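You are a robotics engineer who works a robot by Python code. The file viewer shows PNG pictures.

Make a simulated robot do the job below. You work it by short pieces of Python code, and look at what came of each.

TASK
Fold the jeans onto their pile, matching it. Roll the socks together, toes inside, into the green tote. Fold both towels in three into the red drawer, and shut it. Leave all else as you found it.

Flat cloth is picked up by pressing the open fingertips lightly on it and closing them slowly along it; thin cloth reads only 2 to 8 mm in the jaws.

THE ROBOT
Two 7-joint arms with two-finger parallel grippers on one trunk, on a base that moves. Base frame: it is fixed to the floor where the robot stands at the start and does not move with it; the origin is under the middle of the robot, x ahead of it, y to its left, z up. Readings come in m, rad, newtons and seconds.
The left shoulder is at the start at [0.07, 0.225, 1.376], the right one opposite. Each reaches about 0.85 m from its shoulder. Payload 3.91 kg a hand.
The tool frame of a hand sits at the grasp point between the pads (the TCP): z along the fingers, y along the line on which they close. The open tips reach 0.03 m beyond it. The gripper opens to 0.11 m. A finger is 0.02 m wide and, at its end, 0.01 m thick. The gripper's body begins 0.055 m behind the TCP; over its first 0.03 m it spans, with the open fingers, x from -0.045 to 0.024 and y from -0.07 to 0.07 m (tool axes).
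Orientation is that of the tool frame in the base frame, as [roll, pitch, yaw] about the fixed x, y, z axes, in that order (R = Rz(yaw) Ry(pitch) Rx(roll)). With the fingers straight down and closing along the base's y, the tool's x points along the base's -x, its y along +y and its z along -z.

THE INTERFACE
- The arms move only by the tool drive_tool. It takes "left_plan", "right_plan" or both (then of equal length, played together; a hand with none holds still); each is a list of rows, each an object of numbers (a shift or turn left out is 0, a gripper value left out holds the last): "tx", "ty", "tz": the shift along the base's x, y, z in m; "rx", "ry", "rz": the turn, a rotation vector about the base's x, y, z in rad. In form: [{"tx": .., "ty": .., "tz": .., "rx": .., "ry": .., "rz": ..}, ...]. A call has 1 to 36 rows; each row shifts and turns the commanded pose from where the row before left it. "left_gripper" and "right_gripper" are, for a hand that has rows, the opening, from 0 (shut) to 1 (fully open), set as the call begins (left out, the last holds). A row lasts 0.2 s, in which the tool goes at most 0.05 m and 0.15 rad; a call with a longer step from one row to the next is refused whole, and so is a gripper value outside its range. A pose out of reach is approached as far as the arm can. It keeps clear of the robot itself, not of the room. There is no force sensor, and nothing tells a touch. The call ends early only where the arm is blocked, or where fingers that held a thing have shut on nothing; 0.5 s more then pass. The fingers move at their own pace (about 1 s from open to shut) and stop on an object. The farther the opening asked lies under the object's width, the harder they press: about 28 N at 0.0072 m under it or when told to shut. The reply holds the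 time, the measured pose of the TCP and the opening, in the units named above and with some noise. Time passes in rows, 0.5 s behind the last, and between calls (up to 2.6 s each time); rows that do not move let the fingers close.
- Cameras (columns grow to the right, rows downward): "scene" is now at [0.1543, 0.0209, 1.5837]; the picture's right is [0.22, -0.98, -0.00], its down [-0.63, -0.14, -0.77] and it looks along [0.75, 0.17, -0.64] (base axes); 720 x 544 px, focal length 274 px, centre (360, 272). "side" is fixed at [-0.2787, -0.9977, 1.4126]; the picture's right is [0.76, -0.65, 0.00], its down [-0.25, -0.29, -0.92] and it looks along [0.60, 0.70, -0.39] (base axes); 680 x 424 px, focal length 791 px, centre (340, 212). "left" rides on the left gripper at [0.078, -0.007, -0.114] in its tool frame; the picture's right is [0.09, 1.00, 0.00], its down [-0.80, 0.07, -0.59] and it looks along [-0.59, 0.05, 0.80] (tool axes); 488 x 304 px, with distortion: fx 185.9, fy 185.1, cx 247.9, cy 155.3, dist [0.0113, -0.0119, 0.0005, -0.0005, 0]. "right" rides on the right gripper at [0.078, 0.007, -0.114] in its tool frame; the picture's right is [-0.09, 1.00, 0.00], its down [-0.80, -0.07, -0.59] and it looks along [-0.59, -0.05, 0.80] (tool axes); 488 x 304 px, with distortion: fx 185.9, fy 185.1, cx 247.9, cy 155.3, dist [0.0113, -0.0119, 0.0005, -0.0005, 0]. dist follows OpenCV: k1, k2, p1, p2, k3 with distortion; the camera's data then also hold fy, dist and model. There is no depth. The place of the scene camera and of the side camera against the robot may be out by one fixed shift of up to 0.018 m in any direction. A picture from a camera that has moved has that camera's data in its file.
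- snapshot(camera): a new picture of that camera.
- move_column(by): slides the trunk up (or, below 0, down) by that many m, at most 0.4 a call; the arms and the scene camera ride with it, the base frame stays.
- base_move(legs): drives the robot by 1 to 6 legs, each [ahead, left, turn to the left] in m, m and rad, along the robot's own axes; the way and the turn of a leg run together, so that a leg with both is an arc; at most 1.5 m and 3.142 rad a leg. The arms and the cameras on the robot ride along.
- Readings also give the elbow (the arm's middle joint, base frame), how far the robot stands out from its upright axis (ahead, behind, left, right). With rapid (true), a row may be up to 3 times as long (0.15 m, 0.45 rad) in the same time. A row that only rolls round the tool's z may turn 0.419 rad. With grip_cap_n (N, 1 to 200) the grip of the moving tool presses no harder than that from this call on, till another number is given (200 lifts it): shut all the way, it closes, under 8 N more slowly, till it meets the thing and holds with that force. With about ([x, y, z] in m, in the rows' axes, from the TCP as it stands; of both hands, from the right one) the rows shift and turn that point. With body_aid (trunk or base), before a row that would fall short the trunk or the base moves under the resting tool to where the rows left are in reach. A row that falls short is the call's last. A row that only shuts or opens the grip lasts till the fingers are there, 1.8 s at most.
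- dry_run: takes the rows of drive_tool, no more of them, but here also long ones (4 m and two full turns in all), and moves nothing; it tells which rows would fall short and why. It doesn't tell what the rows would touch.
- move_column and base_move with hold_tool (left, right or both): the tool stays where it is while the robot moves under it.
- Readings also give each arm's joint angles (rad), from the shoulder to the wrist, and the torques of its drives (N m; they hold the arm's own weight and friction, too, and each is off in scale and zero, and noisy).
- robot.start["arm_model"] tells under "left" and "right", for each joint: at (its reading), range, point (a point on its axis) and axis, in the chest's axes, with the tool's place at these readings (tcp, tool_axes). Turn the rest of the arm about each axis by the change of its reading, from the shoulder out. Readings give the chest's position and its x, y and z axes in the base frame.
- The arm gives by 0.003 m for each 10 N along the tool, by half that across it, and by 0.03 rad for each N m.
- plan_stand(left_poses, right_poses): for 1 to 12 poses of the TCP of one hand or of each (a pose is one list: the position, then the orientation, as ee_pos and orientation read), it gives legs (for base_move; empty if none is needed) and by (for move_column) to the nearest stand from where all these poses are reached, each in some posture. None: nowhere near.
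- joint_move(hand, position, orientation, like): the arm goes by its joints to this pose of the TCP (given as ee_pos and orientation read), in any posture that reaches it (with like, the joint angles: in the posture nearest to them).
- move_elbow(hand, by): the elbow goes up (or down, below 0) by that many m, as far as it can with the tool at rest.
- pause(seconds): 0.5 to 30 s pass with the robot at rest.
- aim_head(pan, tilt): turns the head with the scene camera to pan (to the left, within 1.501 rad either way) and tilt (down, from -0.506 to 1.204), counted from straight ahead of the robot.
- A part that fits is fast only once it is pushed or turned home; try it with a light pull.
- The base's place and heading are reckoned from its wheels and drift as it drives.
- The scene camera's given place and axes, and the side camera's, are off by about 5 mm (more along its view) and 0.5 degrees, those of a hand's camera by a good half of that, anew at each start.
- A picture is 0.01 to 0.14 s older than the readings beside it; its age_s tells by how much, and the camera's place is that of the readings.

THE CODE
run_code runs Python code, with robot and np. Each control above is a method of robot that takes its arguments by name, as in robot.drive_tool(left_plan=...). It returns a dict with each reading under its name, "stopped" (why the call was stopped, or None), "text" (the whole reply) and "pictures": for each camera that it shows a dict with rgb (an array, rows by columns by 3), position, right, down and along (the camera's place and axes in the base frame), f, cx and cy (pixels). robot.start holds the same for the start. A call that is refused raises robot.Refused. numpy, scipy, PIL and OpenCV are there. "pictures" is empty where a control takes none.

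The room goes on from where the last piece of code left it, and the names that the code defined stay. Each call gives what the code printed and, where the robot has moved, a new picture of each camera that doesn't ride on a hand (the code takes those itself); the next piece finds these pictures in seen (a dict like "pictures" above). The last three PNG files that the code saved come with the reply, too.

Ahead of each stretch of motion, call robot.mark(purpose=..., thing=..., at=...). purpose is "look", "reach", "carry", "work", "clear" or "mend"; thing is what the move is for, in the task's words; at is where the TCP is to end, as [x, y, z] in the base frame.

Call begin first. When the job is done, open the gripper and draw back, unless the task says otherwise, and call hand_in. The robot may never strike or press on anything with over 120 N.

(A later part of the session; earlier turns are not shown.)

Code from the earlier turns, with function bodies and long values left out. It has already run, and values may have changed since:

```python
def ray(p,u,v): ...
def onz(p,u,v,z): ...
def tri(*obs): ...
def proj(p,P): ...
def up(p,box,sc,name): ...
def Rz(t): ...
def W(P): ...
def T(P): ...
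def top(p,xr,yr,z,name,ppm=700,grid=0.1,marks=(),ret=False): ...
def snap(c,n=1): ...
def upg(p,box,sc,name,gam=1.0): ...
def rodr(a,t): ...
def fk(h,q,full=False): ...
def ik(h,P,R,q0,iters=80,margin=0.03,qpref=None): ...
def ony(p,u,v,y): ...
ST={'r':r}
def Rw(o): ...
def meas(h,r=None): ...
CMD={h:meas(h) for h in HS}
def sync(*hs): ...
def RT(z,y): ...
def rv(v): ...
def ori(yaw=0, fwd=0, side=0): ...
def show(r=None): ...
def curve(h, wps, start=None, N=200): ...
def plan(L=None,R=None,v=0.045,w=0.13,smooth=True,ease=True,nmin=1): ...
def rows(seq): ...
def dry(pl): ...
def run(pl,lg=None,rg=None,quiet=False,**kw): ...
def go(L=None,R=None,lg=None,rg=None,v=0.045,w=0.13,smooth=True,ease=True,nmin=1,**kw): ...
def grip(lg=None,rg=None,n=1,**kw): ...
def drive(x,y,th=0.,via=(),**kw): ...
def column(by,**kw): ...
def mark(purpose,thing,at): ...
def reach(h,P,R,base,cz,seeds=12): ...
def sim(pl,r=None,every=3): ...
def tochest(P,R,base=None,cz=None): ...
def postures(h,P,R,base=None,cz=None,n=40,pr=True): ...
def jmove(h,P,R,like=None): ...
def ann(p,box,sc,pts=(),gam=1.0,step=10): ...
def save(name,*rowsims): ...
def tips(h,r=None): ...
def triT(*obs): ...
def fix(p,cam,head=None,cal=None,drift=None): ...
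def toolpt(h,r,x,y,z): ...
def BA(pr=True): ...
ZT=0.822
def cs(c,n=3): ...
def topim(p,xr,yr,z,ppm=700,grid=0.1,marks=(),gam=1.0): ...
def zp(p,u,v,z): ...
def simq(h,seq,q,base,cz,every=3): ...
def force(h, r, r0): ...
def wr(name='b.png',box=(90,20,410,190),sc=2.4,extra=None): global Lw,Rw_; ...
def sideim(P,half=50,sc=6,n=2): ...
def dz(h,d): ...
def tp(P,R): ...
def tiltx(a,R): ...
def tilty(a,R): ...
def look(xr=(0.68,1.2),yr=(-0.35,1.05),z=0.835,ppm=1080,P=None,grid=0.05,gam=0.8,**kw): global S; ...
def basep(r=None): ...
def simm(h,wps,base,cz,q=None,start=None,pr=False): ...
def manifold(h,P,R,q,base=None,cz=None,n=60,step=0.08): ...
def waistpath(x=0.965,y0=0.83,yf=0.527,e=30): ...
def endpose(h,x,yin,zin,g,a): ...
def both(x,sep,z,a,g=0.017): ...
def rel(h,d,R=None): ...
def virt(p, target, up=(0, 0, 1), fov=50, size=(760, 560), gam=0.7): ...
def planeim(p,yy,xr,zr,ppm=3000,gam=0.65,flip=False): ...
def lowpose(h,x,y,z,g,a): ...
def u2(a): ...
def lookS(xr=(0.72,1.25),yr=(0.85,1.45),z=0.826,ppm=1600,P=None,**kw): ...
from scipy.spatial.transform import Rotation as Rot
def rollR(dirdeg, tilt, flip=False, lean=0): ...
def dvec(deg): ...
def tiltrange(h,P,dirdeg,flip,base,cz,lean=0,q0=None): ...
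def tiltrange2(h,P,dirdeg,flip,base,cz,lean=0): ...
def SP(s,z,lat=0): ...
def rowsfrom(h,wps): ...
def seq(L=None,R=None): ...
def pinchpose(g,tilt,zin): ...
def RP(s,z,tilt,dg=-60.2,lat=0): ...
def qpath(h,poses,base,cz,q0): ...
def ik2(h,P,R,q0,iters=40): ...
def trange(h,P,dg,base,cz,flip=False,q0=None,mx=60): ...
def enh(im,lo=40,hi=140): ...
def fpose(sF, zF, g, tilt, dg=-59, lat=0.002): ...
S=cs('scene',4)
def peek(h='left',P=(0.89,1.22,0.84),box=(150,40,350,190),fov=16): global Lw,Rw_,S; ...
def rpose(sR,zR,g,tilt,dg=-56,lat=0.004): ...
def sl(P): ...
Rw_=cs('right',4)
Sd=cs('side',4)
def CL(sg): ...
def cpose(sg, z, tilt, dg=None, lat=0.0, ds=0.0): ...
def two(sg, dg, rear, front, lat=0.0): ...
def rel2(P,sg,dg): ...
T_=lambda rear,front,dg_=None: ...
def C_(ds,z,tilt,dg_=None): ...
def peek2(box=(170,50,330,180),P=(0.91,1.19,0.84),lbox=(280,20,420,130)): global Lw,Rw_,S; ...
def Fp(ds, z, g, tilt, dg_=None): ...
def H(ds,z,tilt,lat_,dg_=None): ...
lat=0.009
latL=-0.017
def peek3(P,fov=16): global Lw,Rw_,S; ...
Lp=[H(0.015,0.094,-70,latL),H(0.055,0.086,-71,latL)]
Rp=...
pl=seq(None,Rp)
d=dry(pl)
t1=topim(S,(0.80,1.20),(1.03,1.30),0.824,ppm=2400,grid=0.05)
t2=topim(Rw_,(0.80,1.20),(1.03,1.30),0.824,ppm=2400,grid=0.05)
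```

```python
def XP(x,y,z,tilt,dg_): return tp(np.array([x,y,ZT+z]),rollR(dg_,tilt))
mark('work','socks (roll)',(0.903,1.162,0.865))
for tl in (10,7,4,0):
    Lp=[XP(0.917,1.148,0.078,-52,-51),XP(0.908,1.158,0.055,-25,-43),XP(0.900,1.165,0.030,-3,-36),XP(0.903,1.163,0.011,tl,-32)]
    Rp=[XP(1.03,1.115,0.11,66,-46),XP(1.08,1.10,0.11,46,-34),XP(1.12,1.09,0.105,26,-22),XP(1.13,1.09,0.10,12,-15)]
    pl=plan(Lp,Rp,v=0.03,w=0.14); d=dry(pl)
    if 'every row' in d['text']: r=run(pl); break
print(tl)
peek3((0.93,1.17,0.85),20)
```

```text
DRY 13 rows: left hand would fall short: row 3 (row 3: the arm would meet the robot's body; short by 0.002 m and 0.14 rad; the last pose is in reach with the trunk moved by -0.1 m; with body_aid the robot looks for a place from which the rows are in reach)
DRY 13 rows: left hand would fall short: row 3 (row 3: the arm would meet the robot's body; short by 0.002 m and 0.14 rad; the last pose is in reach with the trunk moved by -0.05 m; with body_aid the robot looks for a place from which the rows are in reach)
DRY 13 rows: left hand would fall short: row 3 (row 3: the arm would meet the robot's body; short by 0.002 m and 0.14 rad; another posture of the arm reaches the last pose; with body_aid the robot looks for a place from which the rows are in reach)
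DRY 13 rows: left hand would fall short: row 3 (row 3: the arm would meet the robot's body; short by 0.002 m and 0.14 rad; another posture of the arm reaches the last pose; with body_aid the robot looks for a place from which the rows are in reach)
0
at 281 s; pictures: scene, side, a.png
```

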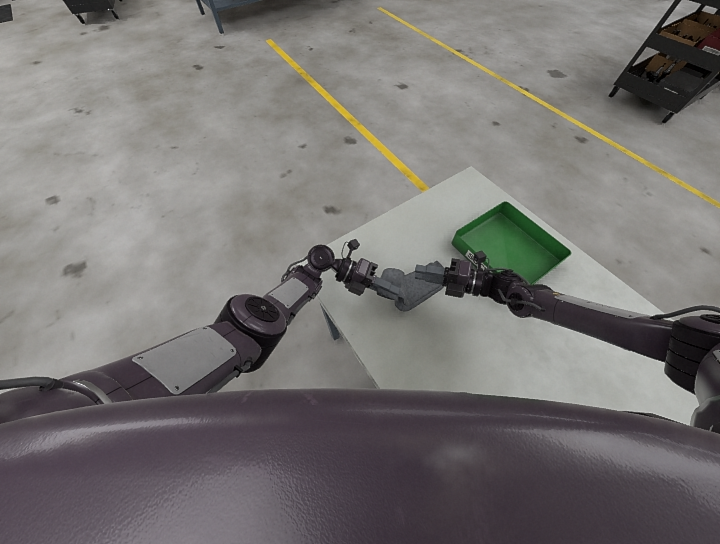

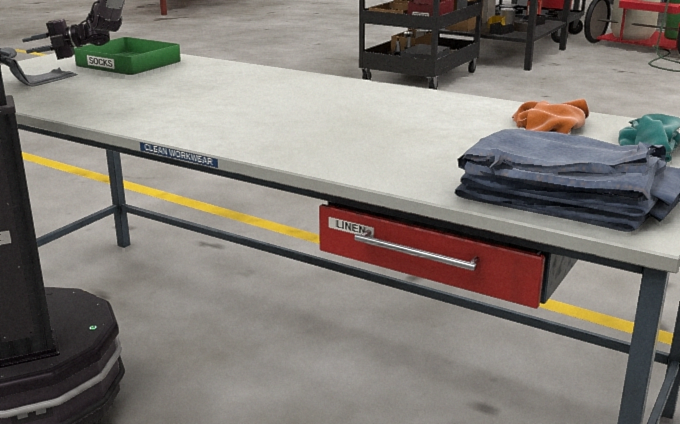

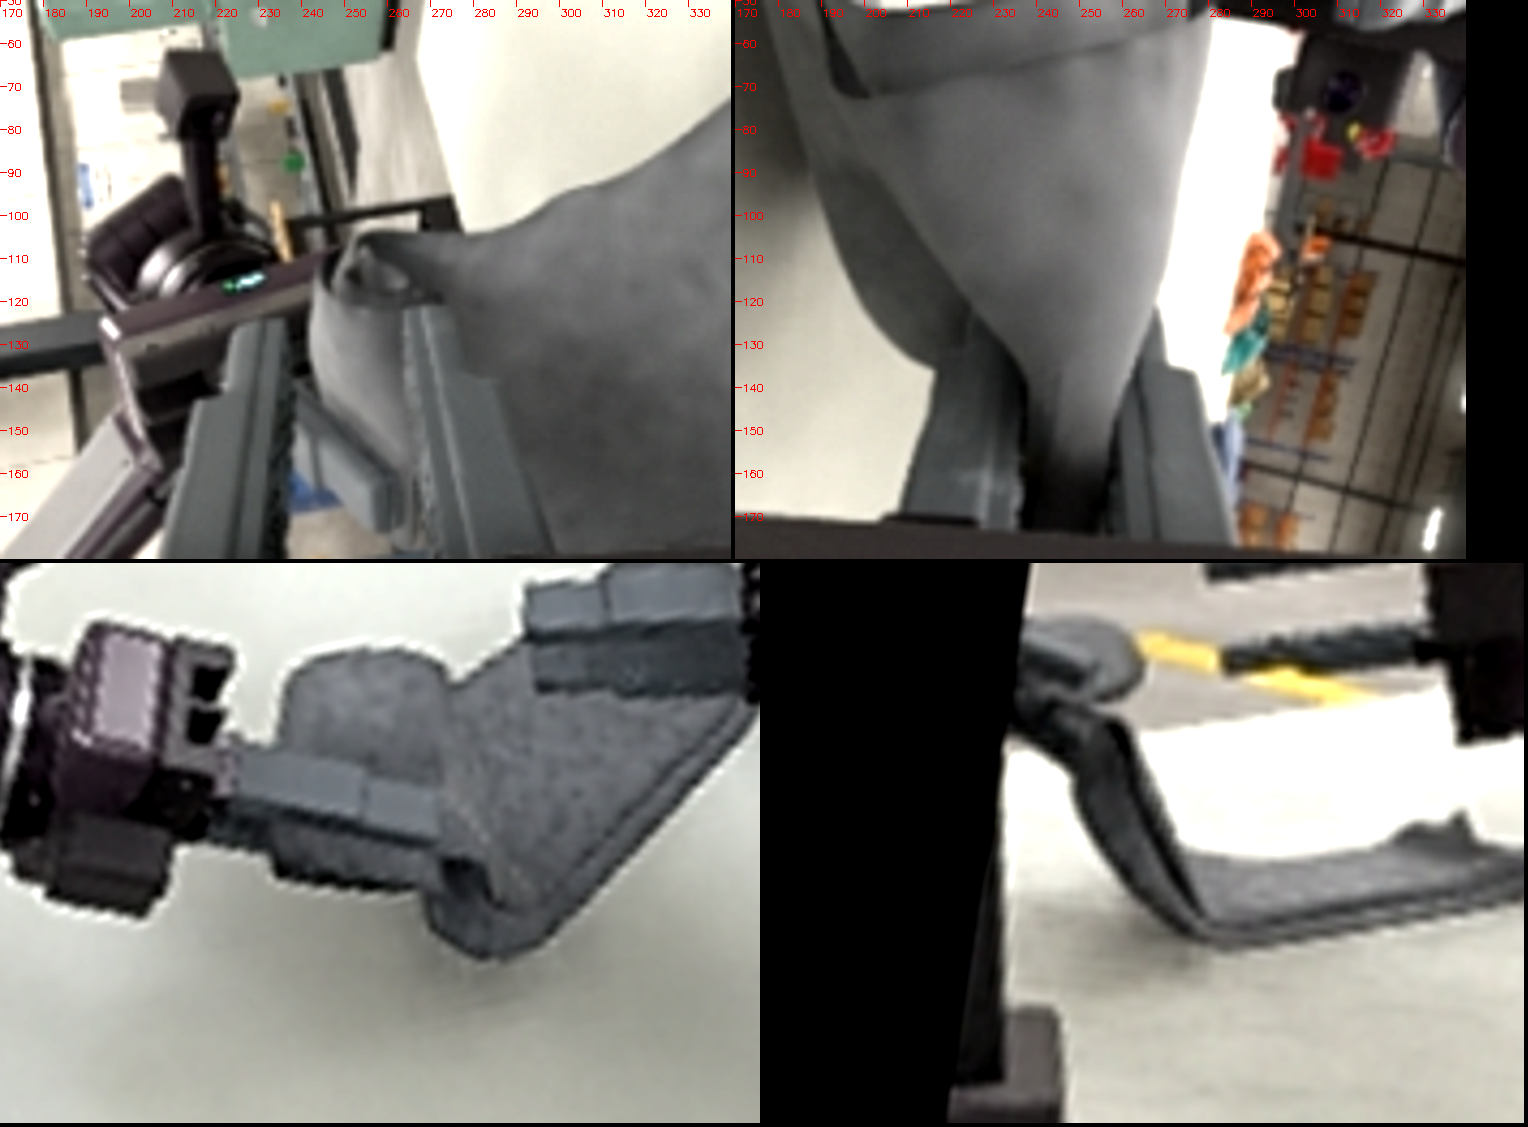

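```python
ok=None
for k1,k2,tl in [(0.02,0.0,8),(0.04,0.0,8),(0.04,0.02,12),(0.06,0.02,12),(0.08,0.03,12)]:
    sh=np.array([-0.45,0.89])
    def X2(x,y,k,z,t,g): return XP(x+k*sh[0],y+k*sh[1],z,t,g)
    Lp=[X2(0.917,1.148,k1*0.8,0.085,-54,-53),X2(0.908,1.158,k1,0.065,-28,-47),X2(0.900,1.165,(k1+k2)/2,0.035,-4,-38),X2(0.903,1.163,k2,0.011,tl,-32)]
    pl=plan(Lp,Rp,v=0.03,w=0.14); print(k1,k2,tl); d=dry(pl)
    if 'every row' in d['text']: ok=pl; break
```

```text
0.02 0.0 8
DRY 13 rows: left hand would fall short: row 3 (row 3: the arm would meet the robot's body; short by 0.006 m and 0.105 rad; the last pose is in reach with the trunk moved by -0.05 m; with body_aid the robot looks for a place from which the rows are in reach)
0.04 0.0 8
DRY 13 rows: left hand would fall short: row 3, 4, 5, 6, 7, 8, 9, 10, 11, 12, 13 (row 3: the arm would meet the robot's body; short by 0.005 m and 0.052 rad; the last pose is in reach with the trunk moved by -0.05 m; with body_aid the robot looks for a place from which the rows are in reach)
0.04 0.02 12
DRY 13 rows: left hand would fall short: row 3, 4, 5, 6, 7, 8, 9, 10, 11, 12, 13 (row 3: the arm would meet the robot's body; short by 0.006 m and 0.052 rad; the last pose is in reach with the trunk moved by -0.1 m; with body_aid the robot looks for a place from which the rows are in reach)
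0.06 0.02 12
DRY 13 rows: left hand would fall short: row 3 (row 3: the arm would meet the robot's body; short by 0.016 m and 0.105 rad; the last pose is in reach with the trunk moved by -0.1 m; with body_aid the robot looks for a place from which the rows are in reach)
0.08 0.03 12
DRY 14 rows: left hand would fall short: row 4, 5, 6, 7, 8, 9, 10, 11, 12, 13, 14 (row 4: the arm would meet the robot's body; short by 0.012 m and 0.105 rad; the last pose is in reach with the trunk moved by -0.05 m; with body_aid the robot looks for a place from which the rows are in reach)
at 281 s; pictures: scene, side
```

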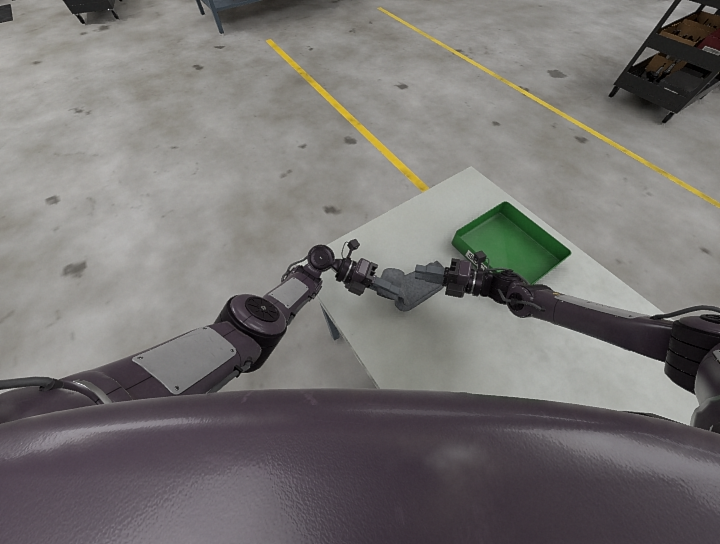

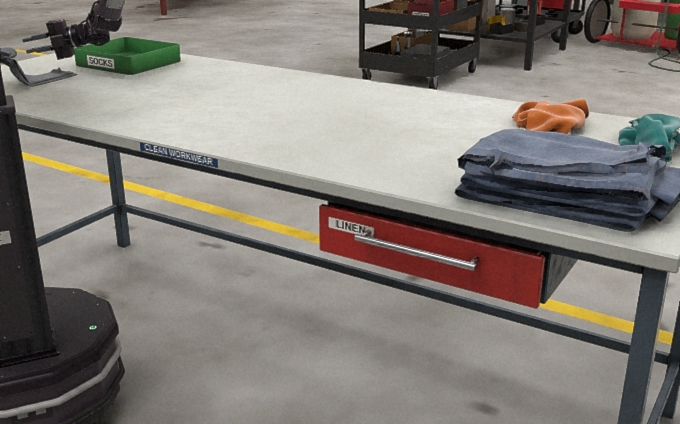

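```python
qL=np.array(ST['r']['left_joint angles'])
def swivel(h,P,R,q,base,cz,j3s):
    Pc,Rc=tochest(P,R,base,cz); q=np.array(q,float); out=[]
    for j3 in j3s:
        q[2]=j3
        for k in range(60):
            p,r_,pts,axs=fk(h,q,full=True)
            e=np.r_[Pc-p,0.3*Rot.from_matrix(Rc@r_.T).as_rotvec()]
            if np.linalg.norm(e)<1e-4: break
            J=np.vstack([np.cross(axs,p-pts).T,0.3*axs.T]); J[:,2]=0
            dq=J.T@np.linalg.solve(J@J.T+1e-4*np.eye(6),e); q+=np.clip(dq,-0.2,0.2)
        out.append((np.round(q,2),round(np.linalg.norm(e),4),np.round(pts[3],3)))
    return out
for cz in (1.406,1.33):
    print(cz)
    for o in swivel('left',*CMD['left'],qL,basep(),cz,np.arange(0.9,-1.6,-0.3)): print(o)
```

```text
1.406
(array([ 0.63, -0.22,  0.9 ,  0.21, -1.16, -1.35, -2.8 ]), np.float64(0.0), array([ 0.251,  0.175, -0.231]))
(array([ 0.77, -0.08,  0.6 , -0.1 , -1.17, -1.01, -2.77]), np.float64(0.0041), array([ 0.296,  0.22 , -0.193]))
(array([ 0.7 , -0.11,  0.3 ,  0.09, -1.4 , -0.77, -2.48]), np.float64(0.1013), array([ 0.314,  0.22 , -0.169]))
(array([ 0.7 , -0.08,  0.  ,  0.09, -1.46, -0.55, -2.48]), np.float64(0.0958), array([ 0.314,  0.2  , -0.168]))
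(array([ 0.66,  0.  , -0.3 ,  0.13, -1.51, -0.23, -2.18]), np.float64(0.0226), array([ 0.303,  0.184, -0.179]))
(array([ 0.64,  0.09, -0.6 ,  0.24, -1.42,  0.08, -2.05]), np.float64(0.0226), array([ 0.299,  0.183, -0.185]))
(array([ 0.85, -0.07, -0.9 ,  0.14, -1.42,  0.43, -2.12]), np.float64(0.133), array([ 0.263,  0.248, -0.226]))
(array([ 0.87, -0.1 , -1.2 ,  0.24, -1.32,  0.73, -2.  ]), np.float64(0.0116), array([ 0.289,  0.222, -0.201]))
(array([ 0.9 , -0.13, -1.5 ,  0.14, -1.17,  1.  , -1.83]), np.float64(0.0001), array([ 0.298,  0.168, -0.182]))
1.33
(array([ 0.66, -0.29,  0.9 ,  0.39, -1.79, -1.38, -2.08]), np.float64(0.0), array([ 0.256,  0.154, -0.221]))
(array([ 0.63, -0.25,  0.6 ,  0.46, -1.76, -1.08, -2.05]), np.float64(0.0), array([ 0.252,  0.164, -0.227]))
(array([ 0.6 , -0.18,  0.3 ,  0.52, -1.71, -0.78, -2.01]), np.float64(0.0), array([ 0.25 ,  0.178, -0.233]))
(array([ 0.59, -0.1 ,  0.  ,  0.59, -1.66, -0.48, -1.96]), np.float64(0.0), array([ 0.25 ,  0.197, -0.235]))
(array([ 0.61, -0.  , -0.3 ,  0.67, -1.58, -0.17, -1.89]), np.float64(0.0), array([ 0.254,  0.219, -0.234]))
(array([ 0.65,  0.1 , -0.6 ,  0.77, -1.46,  0.12, -1.79]), np.float64(0.0), array([ 0.261,  0.244, -0.228]))
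(array([ 0.72,  0.2 , -0.9 ,  0.87, -1.3 ,  0.38, -1.65]), np.float64(0.0), array([ 0.271,  0.271, -0.215]))
(array([ 0.81,  0.3 , -1.2 ,  0.99, -1.06,  0.6 , -1.45]), np.float64(0.0), array([ 0.284,  0.296, -0.195]))
(array([ 0.94,  0.37, -1.5 ,  1.1 , -0.73,  0.75, -1.19]), np.float64(0.0), array([ 0.298,  0.315, -0.169]))
at 281 s; pictures: none, as the robot has not moved
```

```python
def selfmotion(h,P,R,base,cz,n=60,seed=0):
    rng=np.random.default_rng(seed); Pc,Rc=tochest(P,R,base,cz); sols=[]
    for j3 in np.arange(1.5,-2.3,-0.25):
        best=None
        for t in range(3):
            q=np.array([0.65,-0.1,j3,0.5+0.2*t,-1.2,-0.4-j3,-2.0+0.0*t]) if h=='left' else np.array([0.9,0.3,j3,0.8+0.2*t,-1.0,-0.4-j3,-1.0])
            for k in range(50):
                p,r_,pts,axs=fk(h,q,full=True)
                e=np.r_[Pc-p,0.3*Rot.from_matrix(Rc@r_.T).as_rotvec()]
                if np.linalg.norm(e)<2e-4: break
                J=np.vstack([np.cross(axs,p-pts).T,0.3*axs.T]); J[:,2]=0
                q=q+np.clip(J.T@np.linalg.solve(J@J.T+1e-4*np.eye(6),e),-0.2,0.2)
            if np.linalg.norm(e)<1e-3 and q[3]>0: best=q;break
        sols.append(best)
    return sols
for nm,pose in [('-66',XP(0.918,1.145,0.085,-66,-54)),('-60',XP(0.917,1.148,0.08,-60,-53)),('-52',XP(0.917,1.148,0.078,-52,-51)),('-66 low',XP(0.91,1.155,0.05,-66,-50)),('-66 yaw',XP(0.918,1.145,0.085,-68,-38)),('-55 yaw',XP(0.91,1.155,0.06,-55,-36))]:
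    s=selfmotion('left',*pose,basep(),1.406)
    print(nm,' | '.join('%.2f:j2 %.2f j4 %.2f j5 %.2f'%(q[2],q[1],q[3],q[4]) for q in s[2:10] if q is not None))
```

```text
-66 1.00:j2 -0.38 j4 0.53 j5 -1.17 | 0.75:j2 -0.24 j4 0.34 j5 -1.31 | 0.50:j2 -0.16 j4 0.22 j5 -1.35 | 0.25:j2 -0.10 j4 0.08 j5 -1.35
-60 0.75:j2 -0.35 j4 0.58 j5 -1.31 | 0.50:j2 -0.24 j4 0.50 j5 -1.39 | 0.25:j2 -0.16 j4 0.46 j5 -1.42 | 0.00:j2 -0.10 j4 0.45 j5 -1.42 | -0.25:j2 -0.05 j4 0.47 j5 -1.40 | -0.50:j2 0.01 j4 0.52 j5 -1.37 | -0.75:j2 0.07 j4 0.60 j5 -1.30
-52 0.50:j2 -0.36 j4 0.79 j5 -1.35 | 0.25:j2 -0.24 j4 0.75 j5 -1.40 | 0.00:j2 -0.14 j4 0.75 j5 -1.40 | -0.25:j2 -0.04 j4 0.77 j5 -1.37 | -0.50:j2 0.05 j4 0.81 j5 -1.31 | -0.75:j2 0.13 j4 0.86 j5 -1.23
-66 low 1.00:j2 -0.36 j4 0.53 j5 -0.94 | 0.75:j2 -0.19 j4 0.26 j5 -1.13
-66 yaw 1.00:j2 -0.49 j4 0.81 j5 -1.37 | 0.75:j2 -0.38 j4 0.77 j5 -1.43 | 0.50:j2 -0.29 j4 0.77 j5 -1.43 | 0.25:j2 -0.18 j4 0.79 j5 -1.41 | 0.00:j2 -0.08 j4 0.82 j5 -1.35 | -0.25:j2 0.03 j4 0.87 j5 -1.28 | -0.50:j2 0.14 j4 0.93 j5 -1.17 | -0.75:j2 0.24 j4 0.99 j5 -1.02
-55 yaw 0.75:j2 -0.58 j4 1.09 j5 -1.03 | 0.50:j2 -0.40 j4 1.01 j5 -1.23 | 0.25:j2 -0.25 j4 0.99 j5 -1.26 | 0.00:j2 -0.11 j4 1.00 j5 -1.24 | -0.25:j2 0.02 j4 1.03 j5 -1.18 | -0.50:j2 0.15 j4 1.06 j5 -1.09 | -0.75:j2 0.26 j4 1.11 j5 -0.97
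at 281 s; pictures: none, as the robot has not moved
```

```python
ok=None
for w_,tl,k2 in [(0.14,8,0.0),(0.11,8,0.0),(0.11,4,0.005),(0.08,4,0.01),(0.08,0,0.01)]:
    Lp=[X2(0.910,1.155,0.0,0.056,-68,-48),X2(0.906,1.158,0.005,0.048,-57,-39),X2(0.902,1.162,0.008,0.040,-28,-35),X2(0.903,1.163,k2,0.011,tl,-32)]
    Rp=[XP(1.03,1.115,0.11,68,-47),XP(1.07,1.10,0.11,54,-38),XP(1.115,1.09,0.105,32,-25),XP(1.13,1.09,0.10,12,-15)]
    pl=plan(Lp,Rp,v=0.03,w=w_); print(w_,tl,k2); d=dry(pl)
    if 'every row' in d['text']: ok=pl; break
if ok:
    r=run(ok); peek3((0.93,1.17,0.85),20)
```

```text
0.14 8 0.0
DRY 15 rows: left hand would fall short: row 4, 13 (row 4: the arm would meet the robot's body; short by 0.005 m and 0.105 rad; the last pose is in reach with the trunk moved by -0.05 m; with body_aid the robot looks for a place from which the rows are in reach)
0.11 8 0.0
DRY 18 rows: left hand would fall short: row 5, 18 (row 5: the arm would meet the robot's body; short by 0.003 m and 0.087 rad; the last pose is in reach with the trunk moved by -0.05 m; with body_aid the robot looks for a place from which the rows are in reach)
0.11 4 0.005
DRY 17 rows: left hand would fall short: row 5 (row 5: the arm would meet the robot's body; short by 0.003 m and 0.087 rad; another posture of the arm reaches the last pose; with body_aid the robot looks for a place from which the rows are in reach)
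0.08 4 0.01
DRY 23 rows: left hand would fall short: row 5 (row 5: the arm would meet the robot's body; short by 0.003 m and 0.07 rad; another posture of the arm reaches the last pose; with body_aid the robot looks for a place from which the rows are in reach)
0.08 0 0.01
DRY 22 rows: left hand would fall short: row 5 (row 5: the arm would meet the robot's body; short by 0.003 m and 0.07 rad; another posture of the arm reaches the last pose; with body_aid the robot looks for a place from which the rows are in reach)
at 281 s; pictures: scene, side
```

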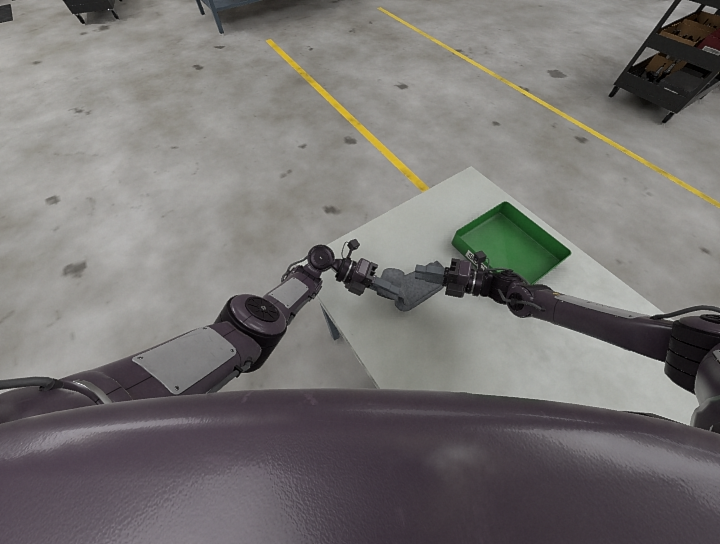

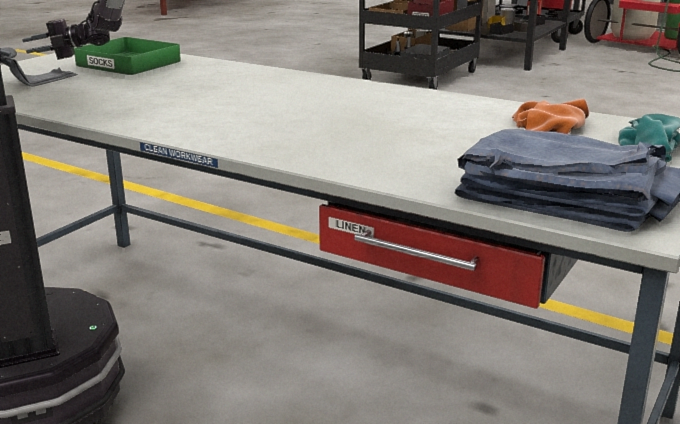

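```python
P1=XP(0.910,1.155,0.056,-67,-47)
s=selfmotion('left',*P1,basep(),1.406)
for q in s[1:10]:
    if q is not None: print(np.round(q,2),np.round(fk('left',q,full=True)[2][3],3))
pl=plan([P1],[XP(1.03,1.115,0.11,66,-46)],v=0.02,w=0.1); d=dry(pl)
```

```text
[ 0.5  -0.36  1.    0.54 -1.09 -1.42 -2.88] [ 0.213  0.137 -0.246]
[ 0.53 -0.22  0.75  0.36 -1.23 -1.15 -2.68] [ 0.228  0.174 -0.247]
[ 0.58 -0.13  0.5   0.23 -1.28 -0.9  -2.58] [ 0.246  0.197 -0.239]
[ 0.69 -0.07  0.25  0.06 -1.28 -0.63 -2.55] [ 0.271  0.211 -0.219]
[ 0.75 -0.02 -0.75  0.2  -1.29  0.3  -2.1 ] [ 0.282  0.206 -0.208]
DRY 4 rows: every row is in reach
at 281 s; pictures: scene, side
```

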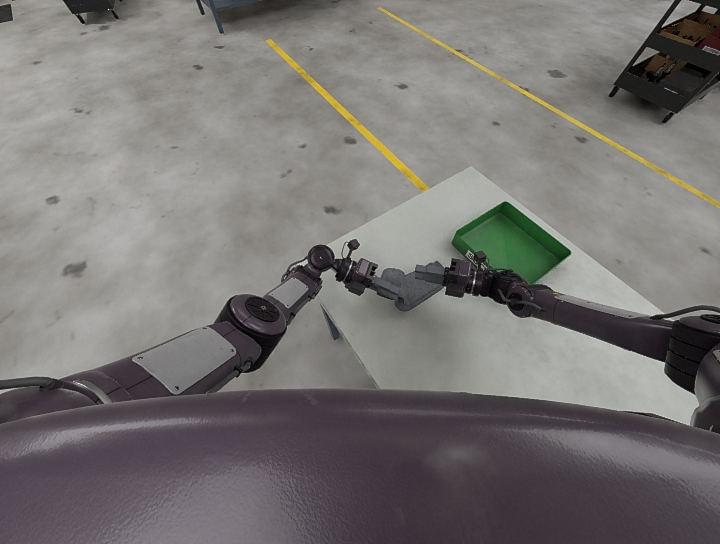

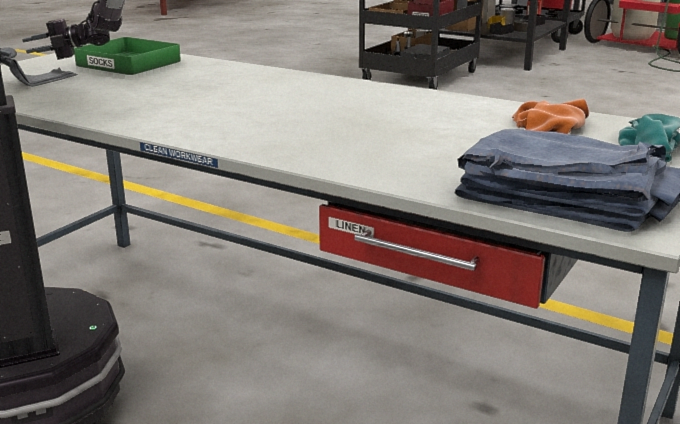

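```python
def fromchest(p,R,base=None,cz=None):
    # inverse of tochest by probing
    b=basep() if base is None else base; c=ST['r']['chest position'][2] if cz is None else cz
    p0,R0=tochest(np.zeros(3),np.eye(3),b,c)
    return R0.T@(p-p0),R0.T@R
def tipinfo(P,R):
    t=P+0.03*R[:,2]; z=R[:,2]; y=R[:,1]
    low=min((P-0.055*z+sy*0.07*y+sx*R[:,0])[2] for sy in(-1,1) for sx in(-0.045,0.024))
    return np.round(t-[0,0,ZT],3),round(float(np.degrees(np.arccos(-z[2]))),0),round(low-ZT,3)
for pose in [XP(0.906,1.158,0.058,-45,-42),XP(0.902,1.162,0.045,-20,-36),XP(0.903,1.163,0.02,3,-32)]:
    s=[q for q in selfmotion('left',*pose,basep(),1.406) if q is not None and -1.1<q[2]<0.1]
    for q in s:
        path=[tipinfo(*fromchest(*fk('left',qL+(q-qL)*t))) for t in (0.25,0.5,0.75,1)]
        print(np.round(q,2),[ (tuple(map(float,a)),b,float(c)) for a,b,c in path])
    print()
```

```text
[ 0.27 -0.16  0.    1.01 -1.26 -0.9  -2.01] [((0.893, 1.174, 0.049), 59.0, 0.03), ((0.881, 1.195, 0.033), 50.0, 0.032), ((0.888, 1.193, 0.038), 46.0, 0.047), ((0.906, 1.158, 0.059), 45.0, 0.069)]
[ 0.32 -0.02 -0.25  1.02 -1.23 -0.67 -1.84] [((0.89, 1.195, 0.046), 57.0, 0.033), ((0.881, 1.228, 0.034), 47.0, 0.039), ((0.891, 1.22, 0.043), 44.0, 0.056), ((0.906, 1.158, 0.059), 45.0, 0.069)]
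[ 0.39  0.1  -0.5   1.05 -1.18 -0.45 -1.69] [((0.891, 1.218, 0.047), 54.0, 0.038), ((0.886, 1.264, 0.042), 44.0, 0.053), ((0.9, 1.247, 0.052), 42.0, 0.067), ((0.906, 1.158, 0.059), 45.0, 0.069)]
[ 0.48  0.21 -0.75  1.08 -1.09 -0.26 -1.54] [((0.894, 1.242, 0.05), 52.0, 0.046), ((0.896, 1.3, 0.055), 42.0, 0.07), ((0.916, 1.273, 0.067), 41.0, 0.081), ((0.906, 1.158, 0.059), 45.0, 0.069)]
[ 0.59  0.29 -1.    1.12 -0.98 -0.09 -1.39] [((0.899, 1.267, 0.056), 49.0, 0.058), ((0.913, 1.335, 0.075), 40.0, 0.091), ((0.938, 1.295, 0.088), 41.0, 0.099), ((0.906, 1.158, 0.059), 45.0, 0.069)]

[ 0.14 -0.23 -0.25  1.26 -0.64 -1.31 -2.21] [((0.869, 1.174, 0.02), 52.0, 0.014), ((0.847, 1.202, -0.006), 36.0, 0.02), ((0.862, 1.204, 0.006), 24.0, 0.053), ((0.902, 1.162, 0.046), 20.0, 0.102)]
[ 0.34 -0.03 -0.5   1.16 -1.05 -1.06 -1.6 ] [((0.875, 1.199, 0.036), 50.0, 0.033), ((0.86, 1.24, 0.023), 34.0, 0.052), ((0.877, 1.233, 0.032), 23.0, 0.082), ((0.902, 1.162, 0.046), 20.0, 0.102)]
[ 0.48  0.08 -0.75  1.14 -1.1  -0.85 -1.34] [((0.882, 1.221, 0.045), 48.0, 0.047), ((0.877, 1.271, 0.044), 31.0, 0.078), ((0.897, 1.255, 0.053), 22.0, 0.105), ((0.902, 1.162, 0.046), 20.0, 0.102)]
[ 0.62  0.15 -1.    1.15 -1.09 -0.65 -1.15] [((0.892, 1.242, 0.056), 46.0, 0.062), ((0.901, 1.299, 0.069), 30.0, 0.107), ((0.923, 1.271, 0.077), 23.0, 0.127), ((0.902, 1.162, 0.046), 20.0, 0.102)]

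[ 0.54 -0.18 -0.75  0.84 -0.89 -1.3  -1.45] [((0.887, 1.165, 0.043), 50.0, 0.041), ((0.876, 1.192, 0.023), 30.0, 0.061), ((0.886, 1.197, 0.021), 13.0, 0.091), ((0.903, 1.163, 0.021), 3.0, 0.102)]
[ 0.72 -0.17 -1.    0.71 -1.13 -1.04 -1.09] [((0.906, 1.163, 0.061), 50.0, 0.059), ((0.906, 1.184, 0.049), 30.0, 0.085), ((0.911, 1.185, 0.04), 13.0, 0.109), ((0.903, 1.163, 0.021), 3.0, 0.102)]
at 281 s; pictures: none, as the robot has not moved
```

```python
mark('clear','socks',(1.13,1.09,0.95))
Rp=[XP(1.04,1.112,0.11,62,-44),XP(1.10,1.095,0.108,36,-27),XP(1.125,1.09,0.10,12,-15)]
r=go(None,Rp,v=0.04,w=0.145,quiet=True)
mark('work','socks (roll)',(0.903,1.163,0.872))
try:
    r=jmove('left',*XP(0.903,1.163,0.02,3,-32),like=[0.72,-0.17,-1.0,0.71,-1.13,-1.04,-1.09])
except robot.Refused as e: print('REF',e)
peek3((0.93,1.17,0.85),20)
```

```text
REF it found no way there; nothing moved
at 284 s; pictures: scene, side, a.png
```

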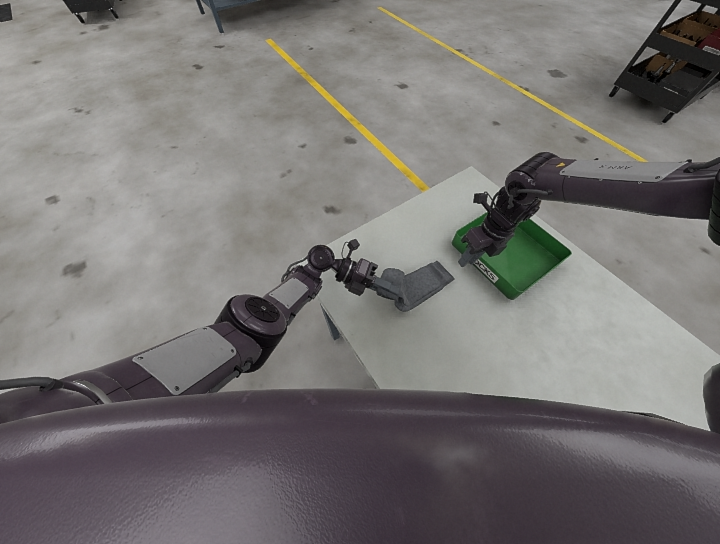

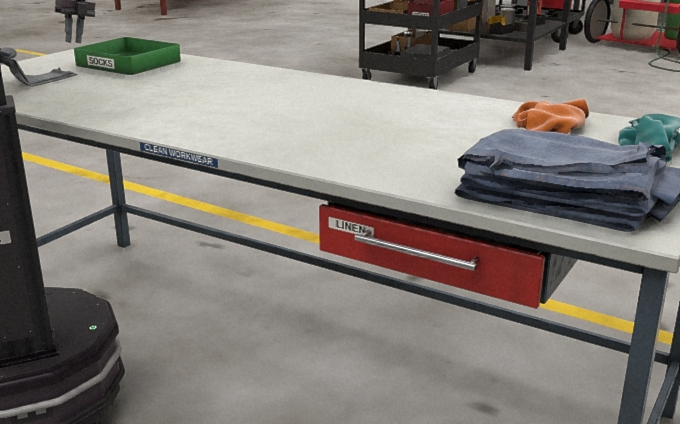

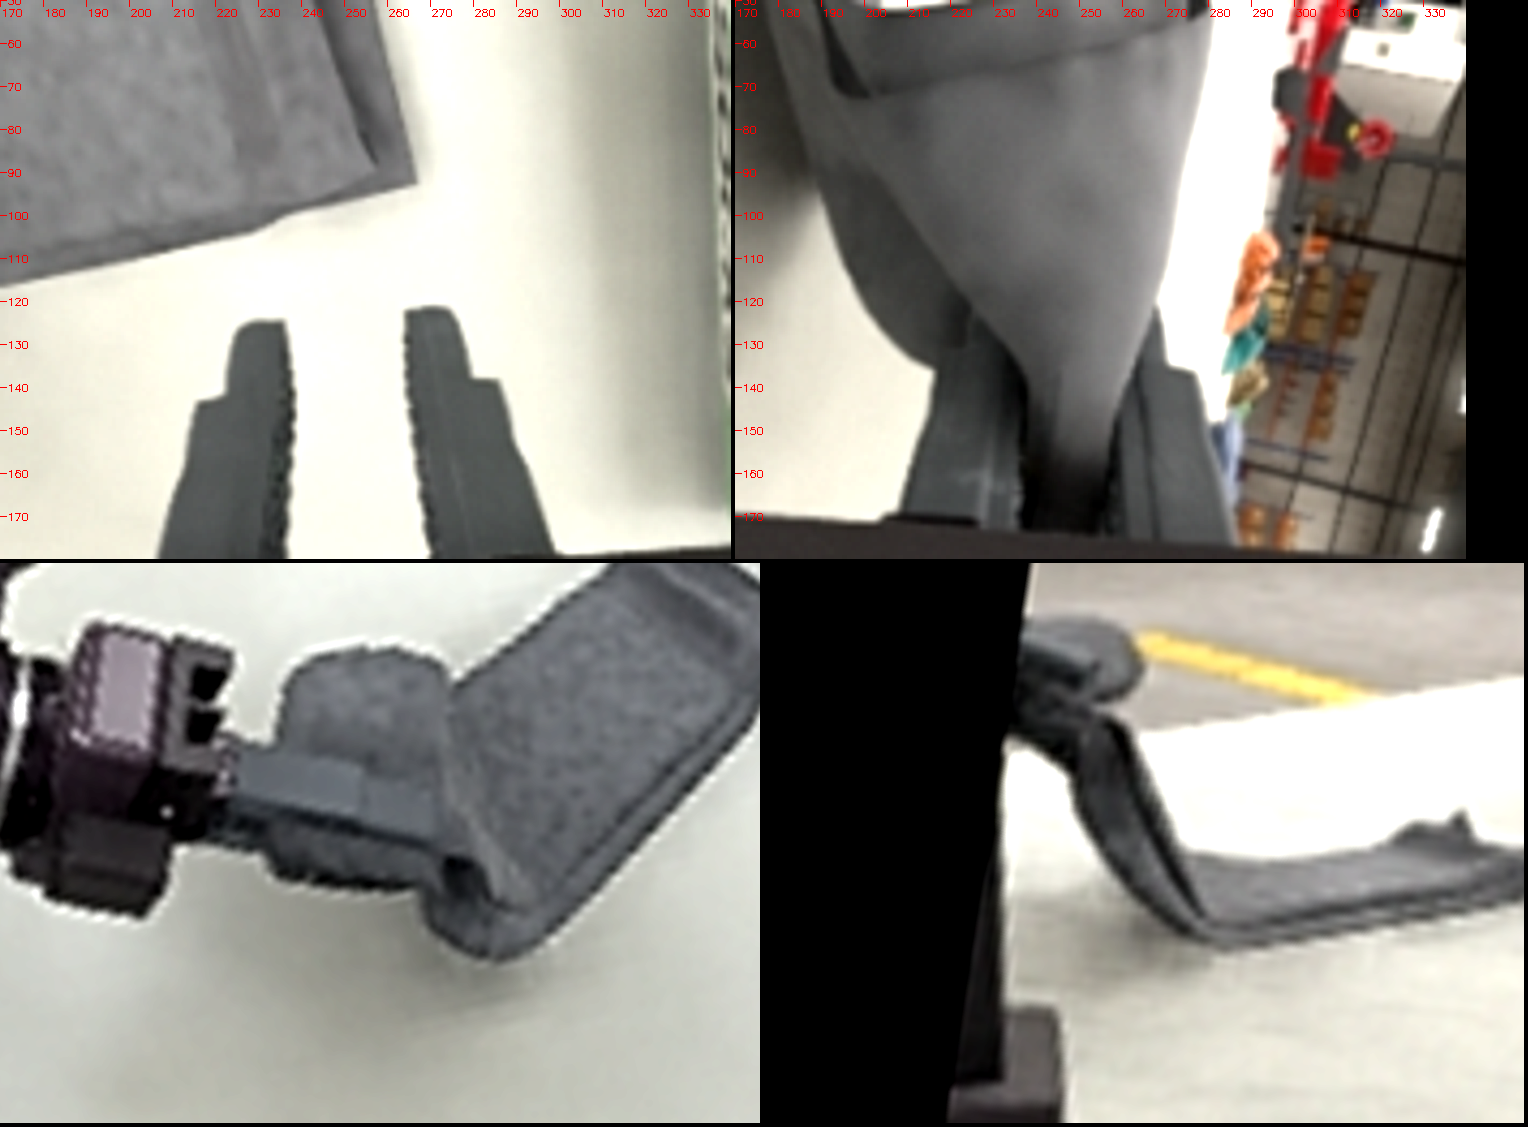

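```python
for z,t,g,k in [(0.056,-62,-45,0.0),(0.056,-63,-43,0.005),(0.06,-64,-42,0.01),(0.07,-63,-50,0.01),(0.075,-61,-54,0.015),(0.05,-60,-48,0.01)]:
    P1=X2(0.910,1.155,k,z,t,g)
    d=dry(plan([P1],None,v=0.02,w=0.1))
    s=selfmotion('left',*P1,basep(),1.406)
    print((z,t,g,k),' | '.join('%.2f: j2 %.2f j4 %.2f j5 %.2f ez %.3f'%(q[2],q[1],q[3],q[4],fk('left',q,full=True)[2][3][2]) for q in s[3:9] if q is not None))
```

```text
DRY 4 rows: left hand would fall short: row 3 (row 3: the arm would meet the robot's body; short by 0.005 m and 0.035 rad; another posture of the arm reaches the last pose; with body_aid the robot looks for a place from which the rows are in reach)
(0.056, -62, -45, 0.0) 0.75: j2 -0.33 j4 0.64 j5 -1.25 ez -0.255 | 0.50: j2 -0.23 j4 0.57 j5 -1.33 ez -0.258 | 0.25: j2 -0.14 j4 0.54 j5 -1.35 ez -0.258 | 0.00: j2 -0.07 j4 0.55 j5 -1.34 ez -0.256 | -0.25: j2 -0.00 j4 0.58 j5 -1.32 ez -0.253 | -0.50: j2 0.07 j4 0.63 j5 -1.26 ez -0.249
DRY 4 rows: left hand would fall short: row 3 (row 3: the arm would meet the robot's body; short by 0.005 m and 0.035 rad; another posture of the arm reaches the last pose; with body_aid the robot looks for a place from which the rows are in reach)
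(0.056, -63, -43, 0.005) 0.75: j2 -0.32 j4 0.64 j5 -1.28 ez -0.257 | 0.50: j2 -0.22 j4 0.58 j5 -1.34 ez -0.261 | 0.25: j2 -0.13 j4 0.57 j5 -1.35 ez -0.262 | 0.00: j2 -0.06 j4 0.58 j5 -1.34 ez -0.260 | -0.25: j2 0.02 j4 0.61 j5 -1.31 ez -0.257 | -0.50: j2 0.09 j4 0.67 j5 -1.24 ez -0.253
DRY 4 rows: left hand would fall short: row 3 (row 3: the arm would meet the robot's body; short by 0.005 m and 0.035 rad; another posture of the arm reaches the last pose; with body_aid the robot looks for a place from which the rows are in reach)
(0.06, -64, -42, 0.01) 0.75: j2 -0.31 j4 0.63 j5 -1.32 ez -0.258 | 0.50: j2 -0.21 j4 0.59 j5 -1.37 ez -0.262 | 0.25: j2 -0.12 j4 0.58 j5 -1.37 ez -0.263 | 0.00: j2 -0.05 j4 0.60 j5 -1.36 ez -0.262 | -0.25: j2 0.03 j4 0.64 j5 -1.31 ez -0.259 | -0.50: j2 0.11 j4 0.70 j5 -1.24 ez -0.255
DRY 2 rows: every row is in reach
(0.07, -63, -50, 0.01) 0.75: j2 -0.26 j4 0.47 j5 -1.32 ez -0.245 | 0.50: j2 -0.16 j4 0.39 j5 -1.37 ez -0.242 | 0.25: j2 -0.10 j4 0.34 j5 -1.40 ez -0.236 | 0.00: j2 -0.05 j4 0.33 j5 -1.40 ez -0.230 | -0.25: j2 -0.01 j4 0.35 j5 -1.40 ez -0.225 | -0.50: j2 0.03 j4 0.40 j5 -1.36 ez -0.223
DRY 2 rows: every row is in reach
(0.075, -61, -54, 0.015) 0.75: j2 -0.25 j4 0.43 j5 -1.31 ez -0.238 | 0.50: j2 -0.15 j4 0.32 j5 -1.37 ez -0.232 | 0.25: j2 -0.09 j4 0.25 j5 -1.39 ez -0.221 | 0.00: j2 -0.06 j4 0.19 j5 -1.40 ez -0.210 | -0.25: j2 -0.04 j4 0.14 j5 -1.41 ez -0.198 | -0.50: j2 -0.03 j4 0.18 j5 -1.40 ez -0.194
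DRY 4 rows: every row is in reach
(0.05, -60, -48, 0.01) 0.75: j2 -0.31 j4 0.58 j5 -1.19 ez -0.251 | 0.50: j2 -0.20 j4 0.47 j5 -1.28 ez -0.251 | 0.25: j2 -0.12 j4 0.42 j5 -1.32 ez -0.246 | 0.00: j2 -0.06 j4 0.40 j5 -1.34 ez -0.241 | -0.25: j2 -0.01 j4 0.41 j5 -1.33 ez -0.236 | -0.50: j2 0.03 j4 0.46 j5 -1.30 ez -0.233
at 284 s; pictures: scene, side
```

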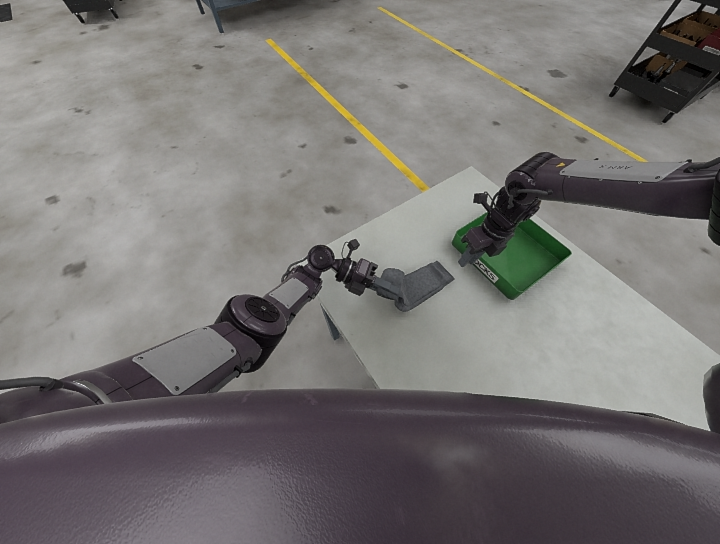

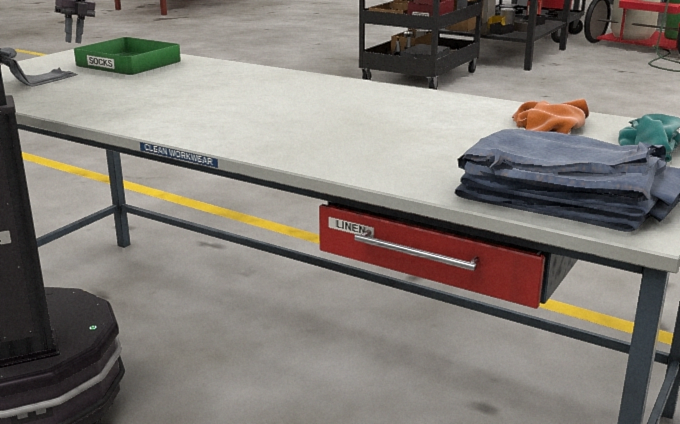

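```python
P1=X2(0.910,1.155,0.01,0.05,-60,-48)
def rest(tl,k2): return [X2(0.906,1.158,0.01,0.046,-46,-44),X2(0.902,1.162,0.008,0.038,-22,-37),X2(0.903,1.163,k2,0.011,tl,-32)]
pl=plan([P1]+rest(5,0.005),None,v=0.03,w=0.12); d=dry(pl)
if 'every row' in d['text']:
    r=run(pl)
else:
    r=go([P1],None,v=0.02,w=0.1,quiet=True)
    r=robot.move_elbow(hand='left',by=0.03); ST['r']=r; print(r['stopped'],r['left_joint angles'])
    for tl,k2 in [(10,0.005),(7,0.005),(4,0.005),(0,0.008)]:
        pl=plan(rest(tl,k2),None,v=0.03,w=0.14); d=dry(pl)
        if 'every row' in d['text']: r=run(pl); print(tl); break
peek3((0.93,1.17,0.85),20)
```

```text
DRY 14 rows: left hand would fall short: row 3 (row 3: the arm would meet the robot's body; short by 0.009 m and 0.122 rad; another posture of the arm reaches the last pose; with body_aid the robot looks for a place from which the rows are in reach)
None [0.649, 0.148, -0.867, 0.653, -1.168, 0.206, -1.81]
DRY 11 rows: left hand would fall short: row 11 (row 11: the arm would meet the robot's body; short by 0.003 m and 0.035 rad; the last pose is in reach with the trunk moved by -0.05 m; with body_aid the robot looks for a place from which the rows are in reach)
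DRY 11 rows: every row is in reach
t 291.4 stopped None base [0.5779 0.8495 0.9201] chest z 1.4069
  left [0.9027 1.1665 0.8634] err [-1.1118  0.9914  0.6236] aerr 0.008 open 0.0123 z [-0.1065  0.0696 -0.9919] y [ 0.8387 -0.5295 -0.1272]
     q [0.78, -0.232, -1.094, 0.581, -1.131, -0.995, -1.054] tau [13.69, -6.66, 2.85, 5.57, 0.07, -0.06, -0.05] elb [0.6332 1.1547 1.209 ]
  right [1.1304 1.0889 0.9524] err [-0.6095  0.516   1.0556] aerr 0.004 open 0.0222 z [-0.2025  0.0556 -0.9777] y [ 0.9453 -0.2494 -0.21  ]
     q [1.518, 0.693, -2.217, 1.204, -0.866, 0.391, -1.36] tau [18.95, 1.49, 5.05, -0.75, 0.03, 0.3, -0.1] elb [1.0838 0.8504 1.382 ]
7
at 292 s; pictures: scene, side, a.png
```

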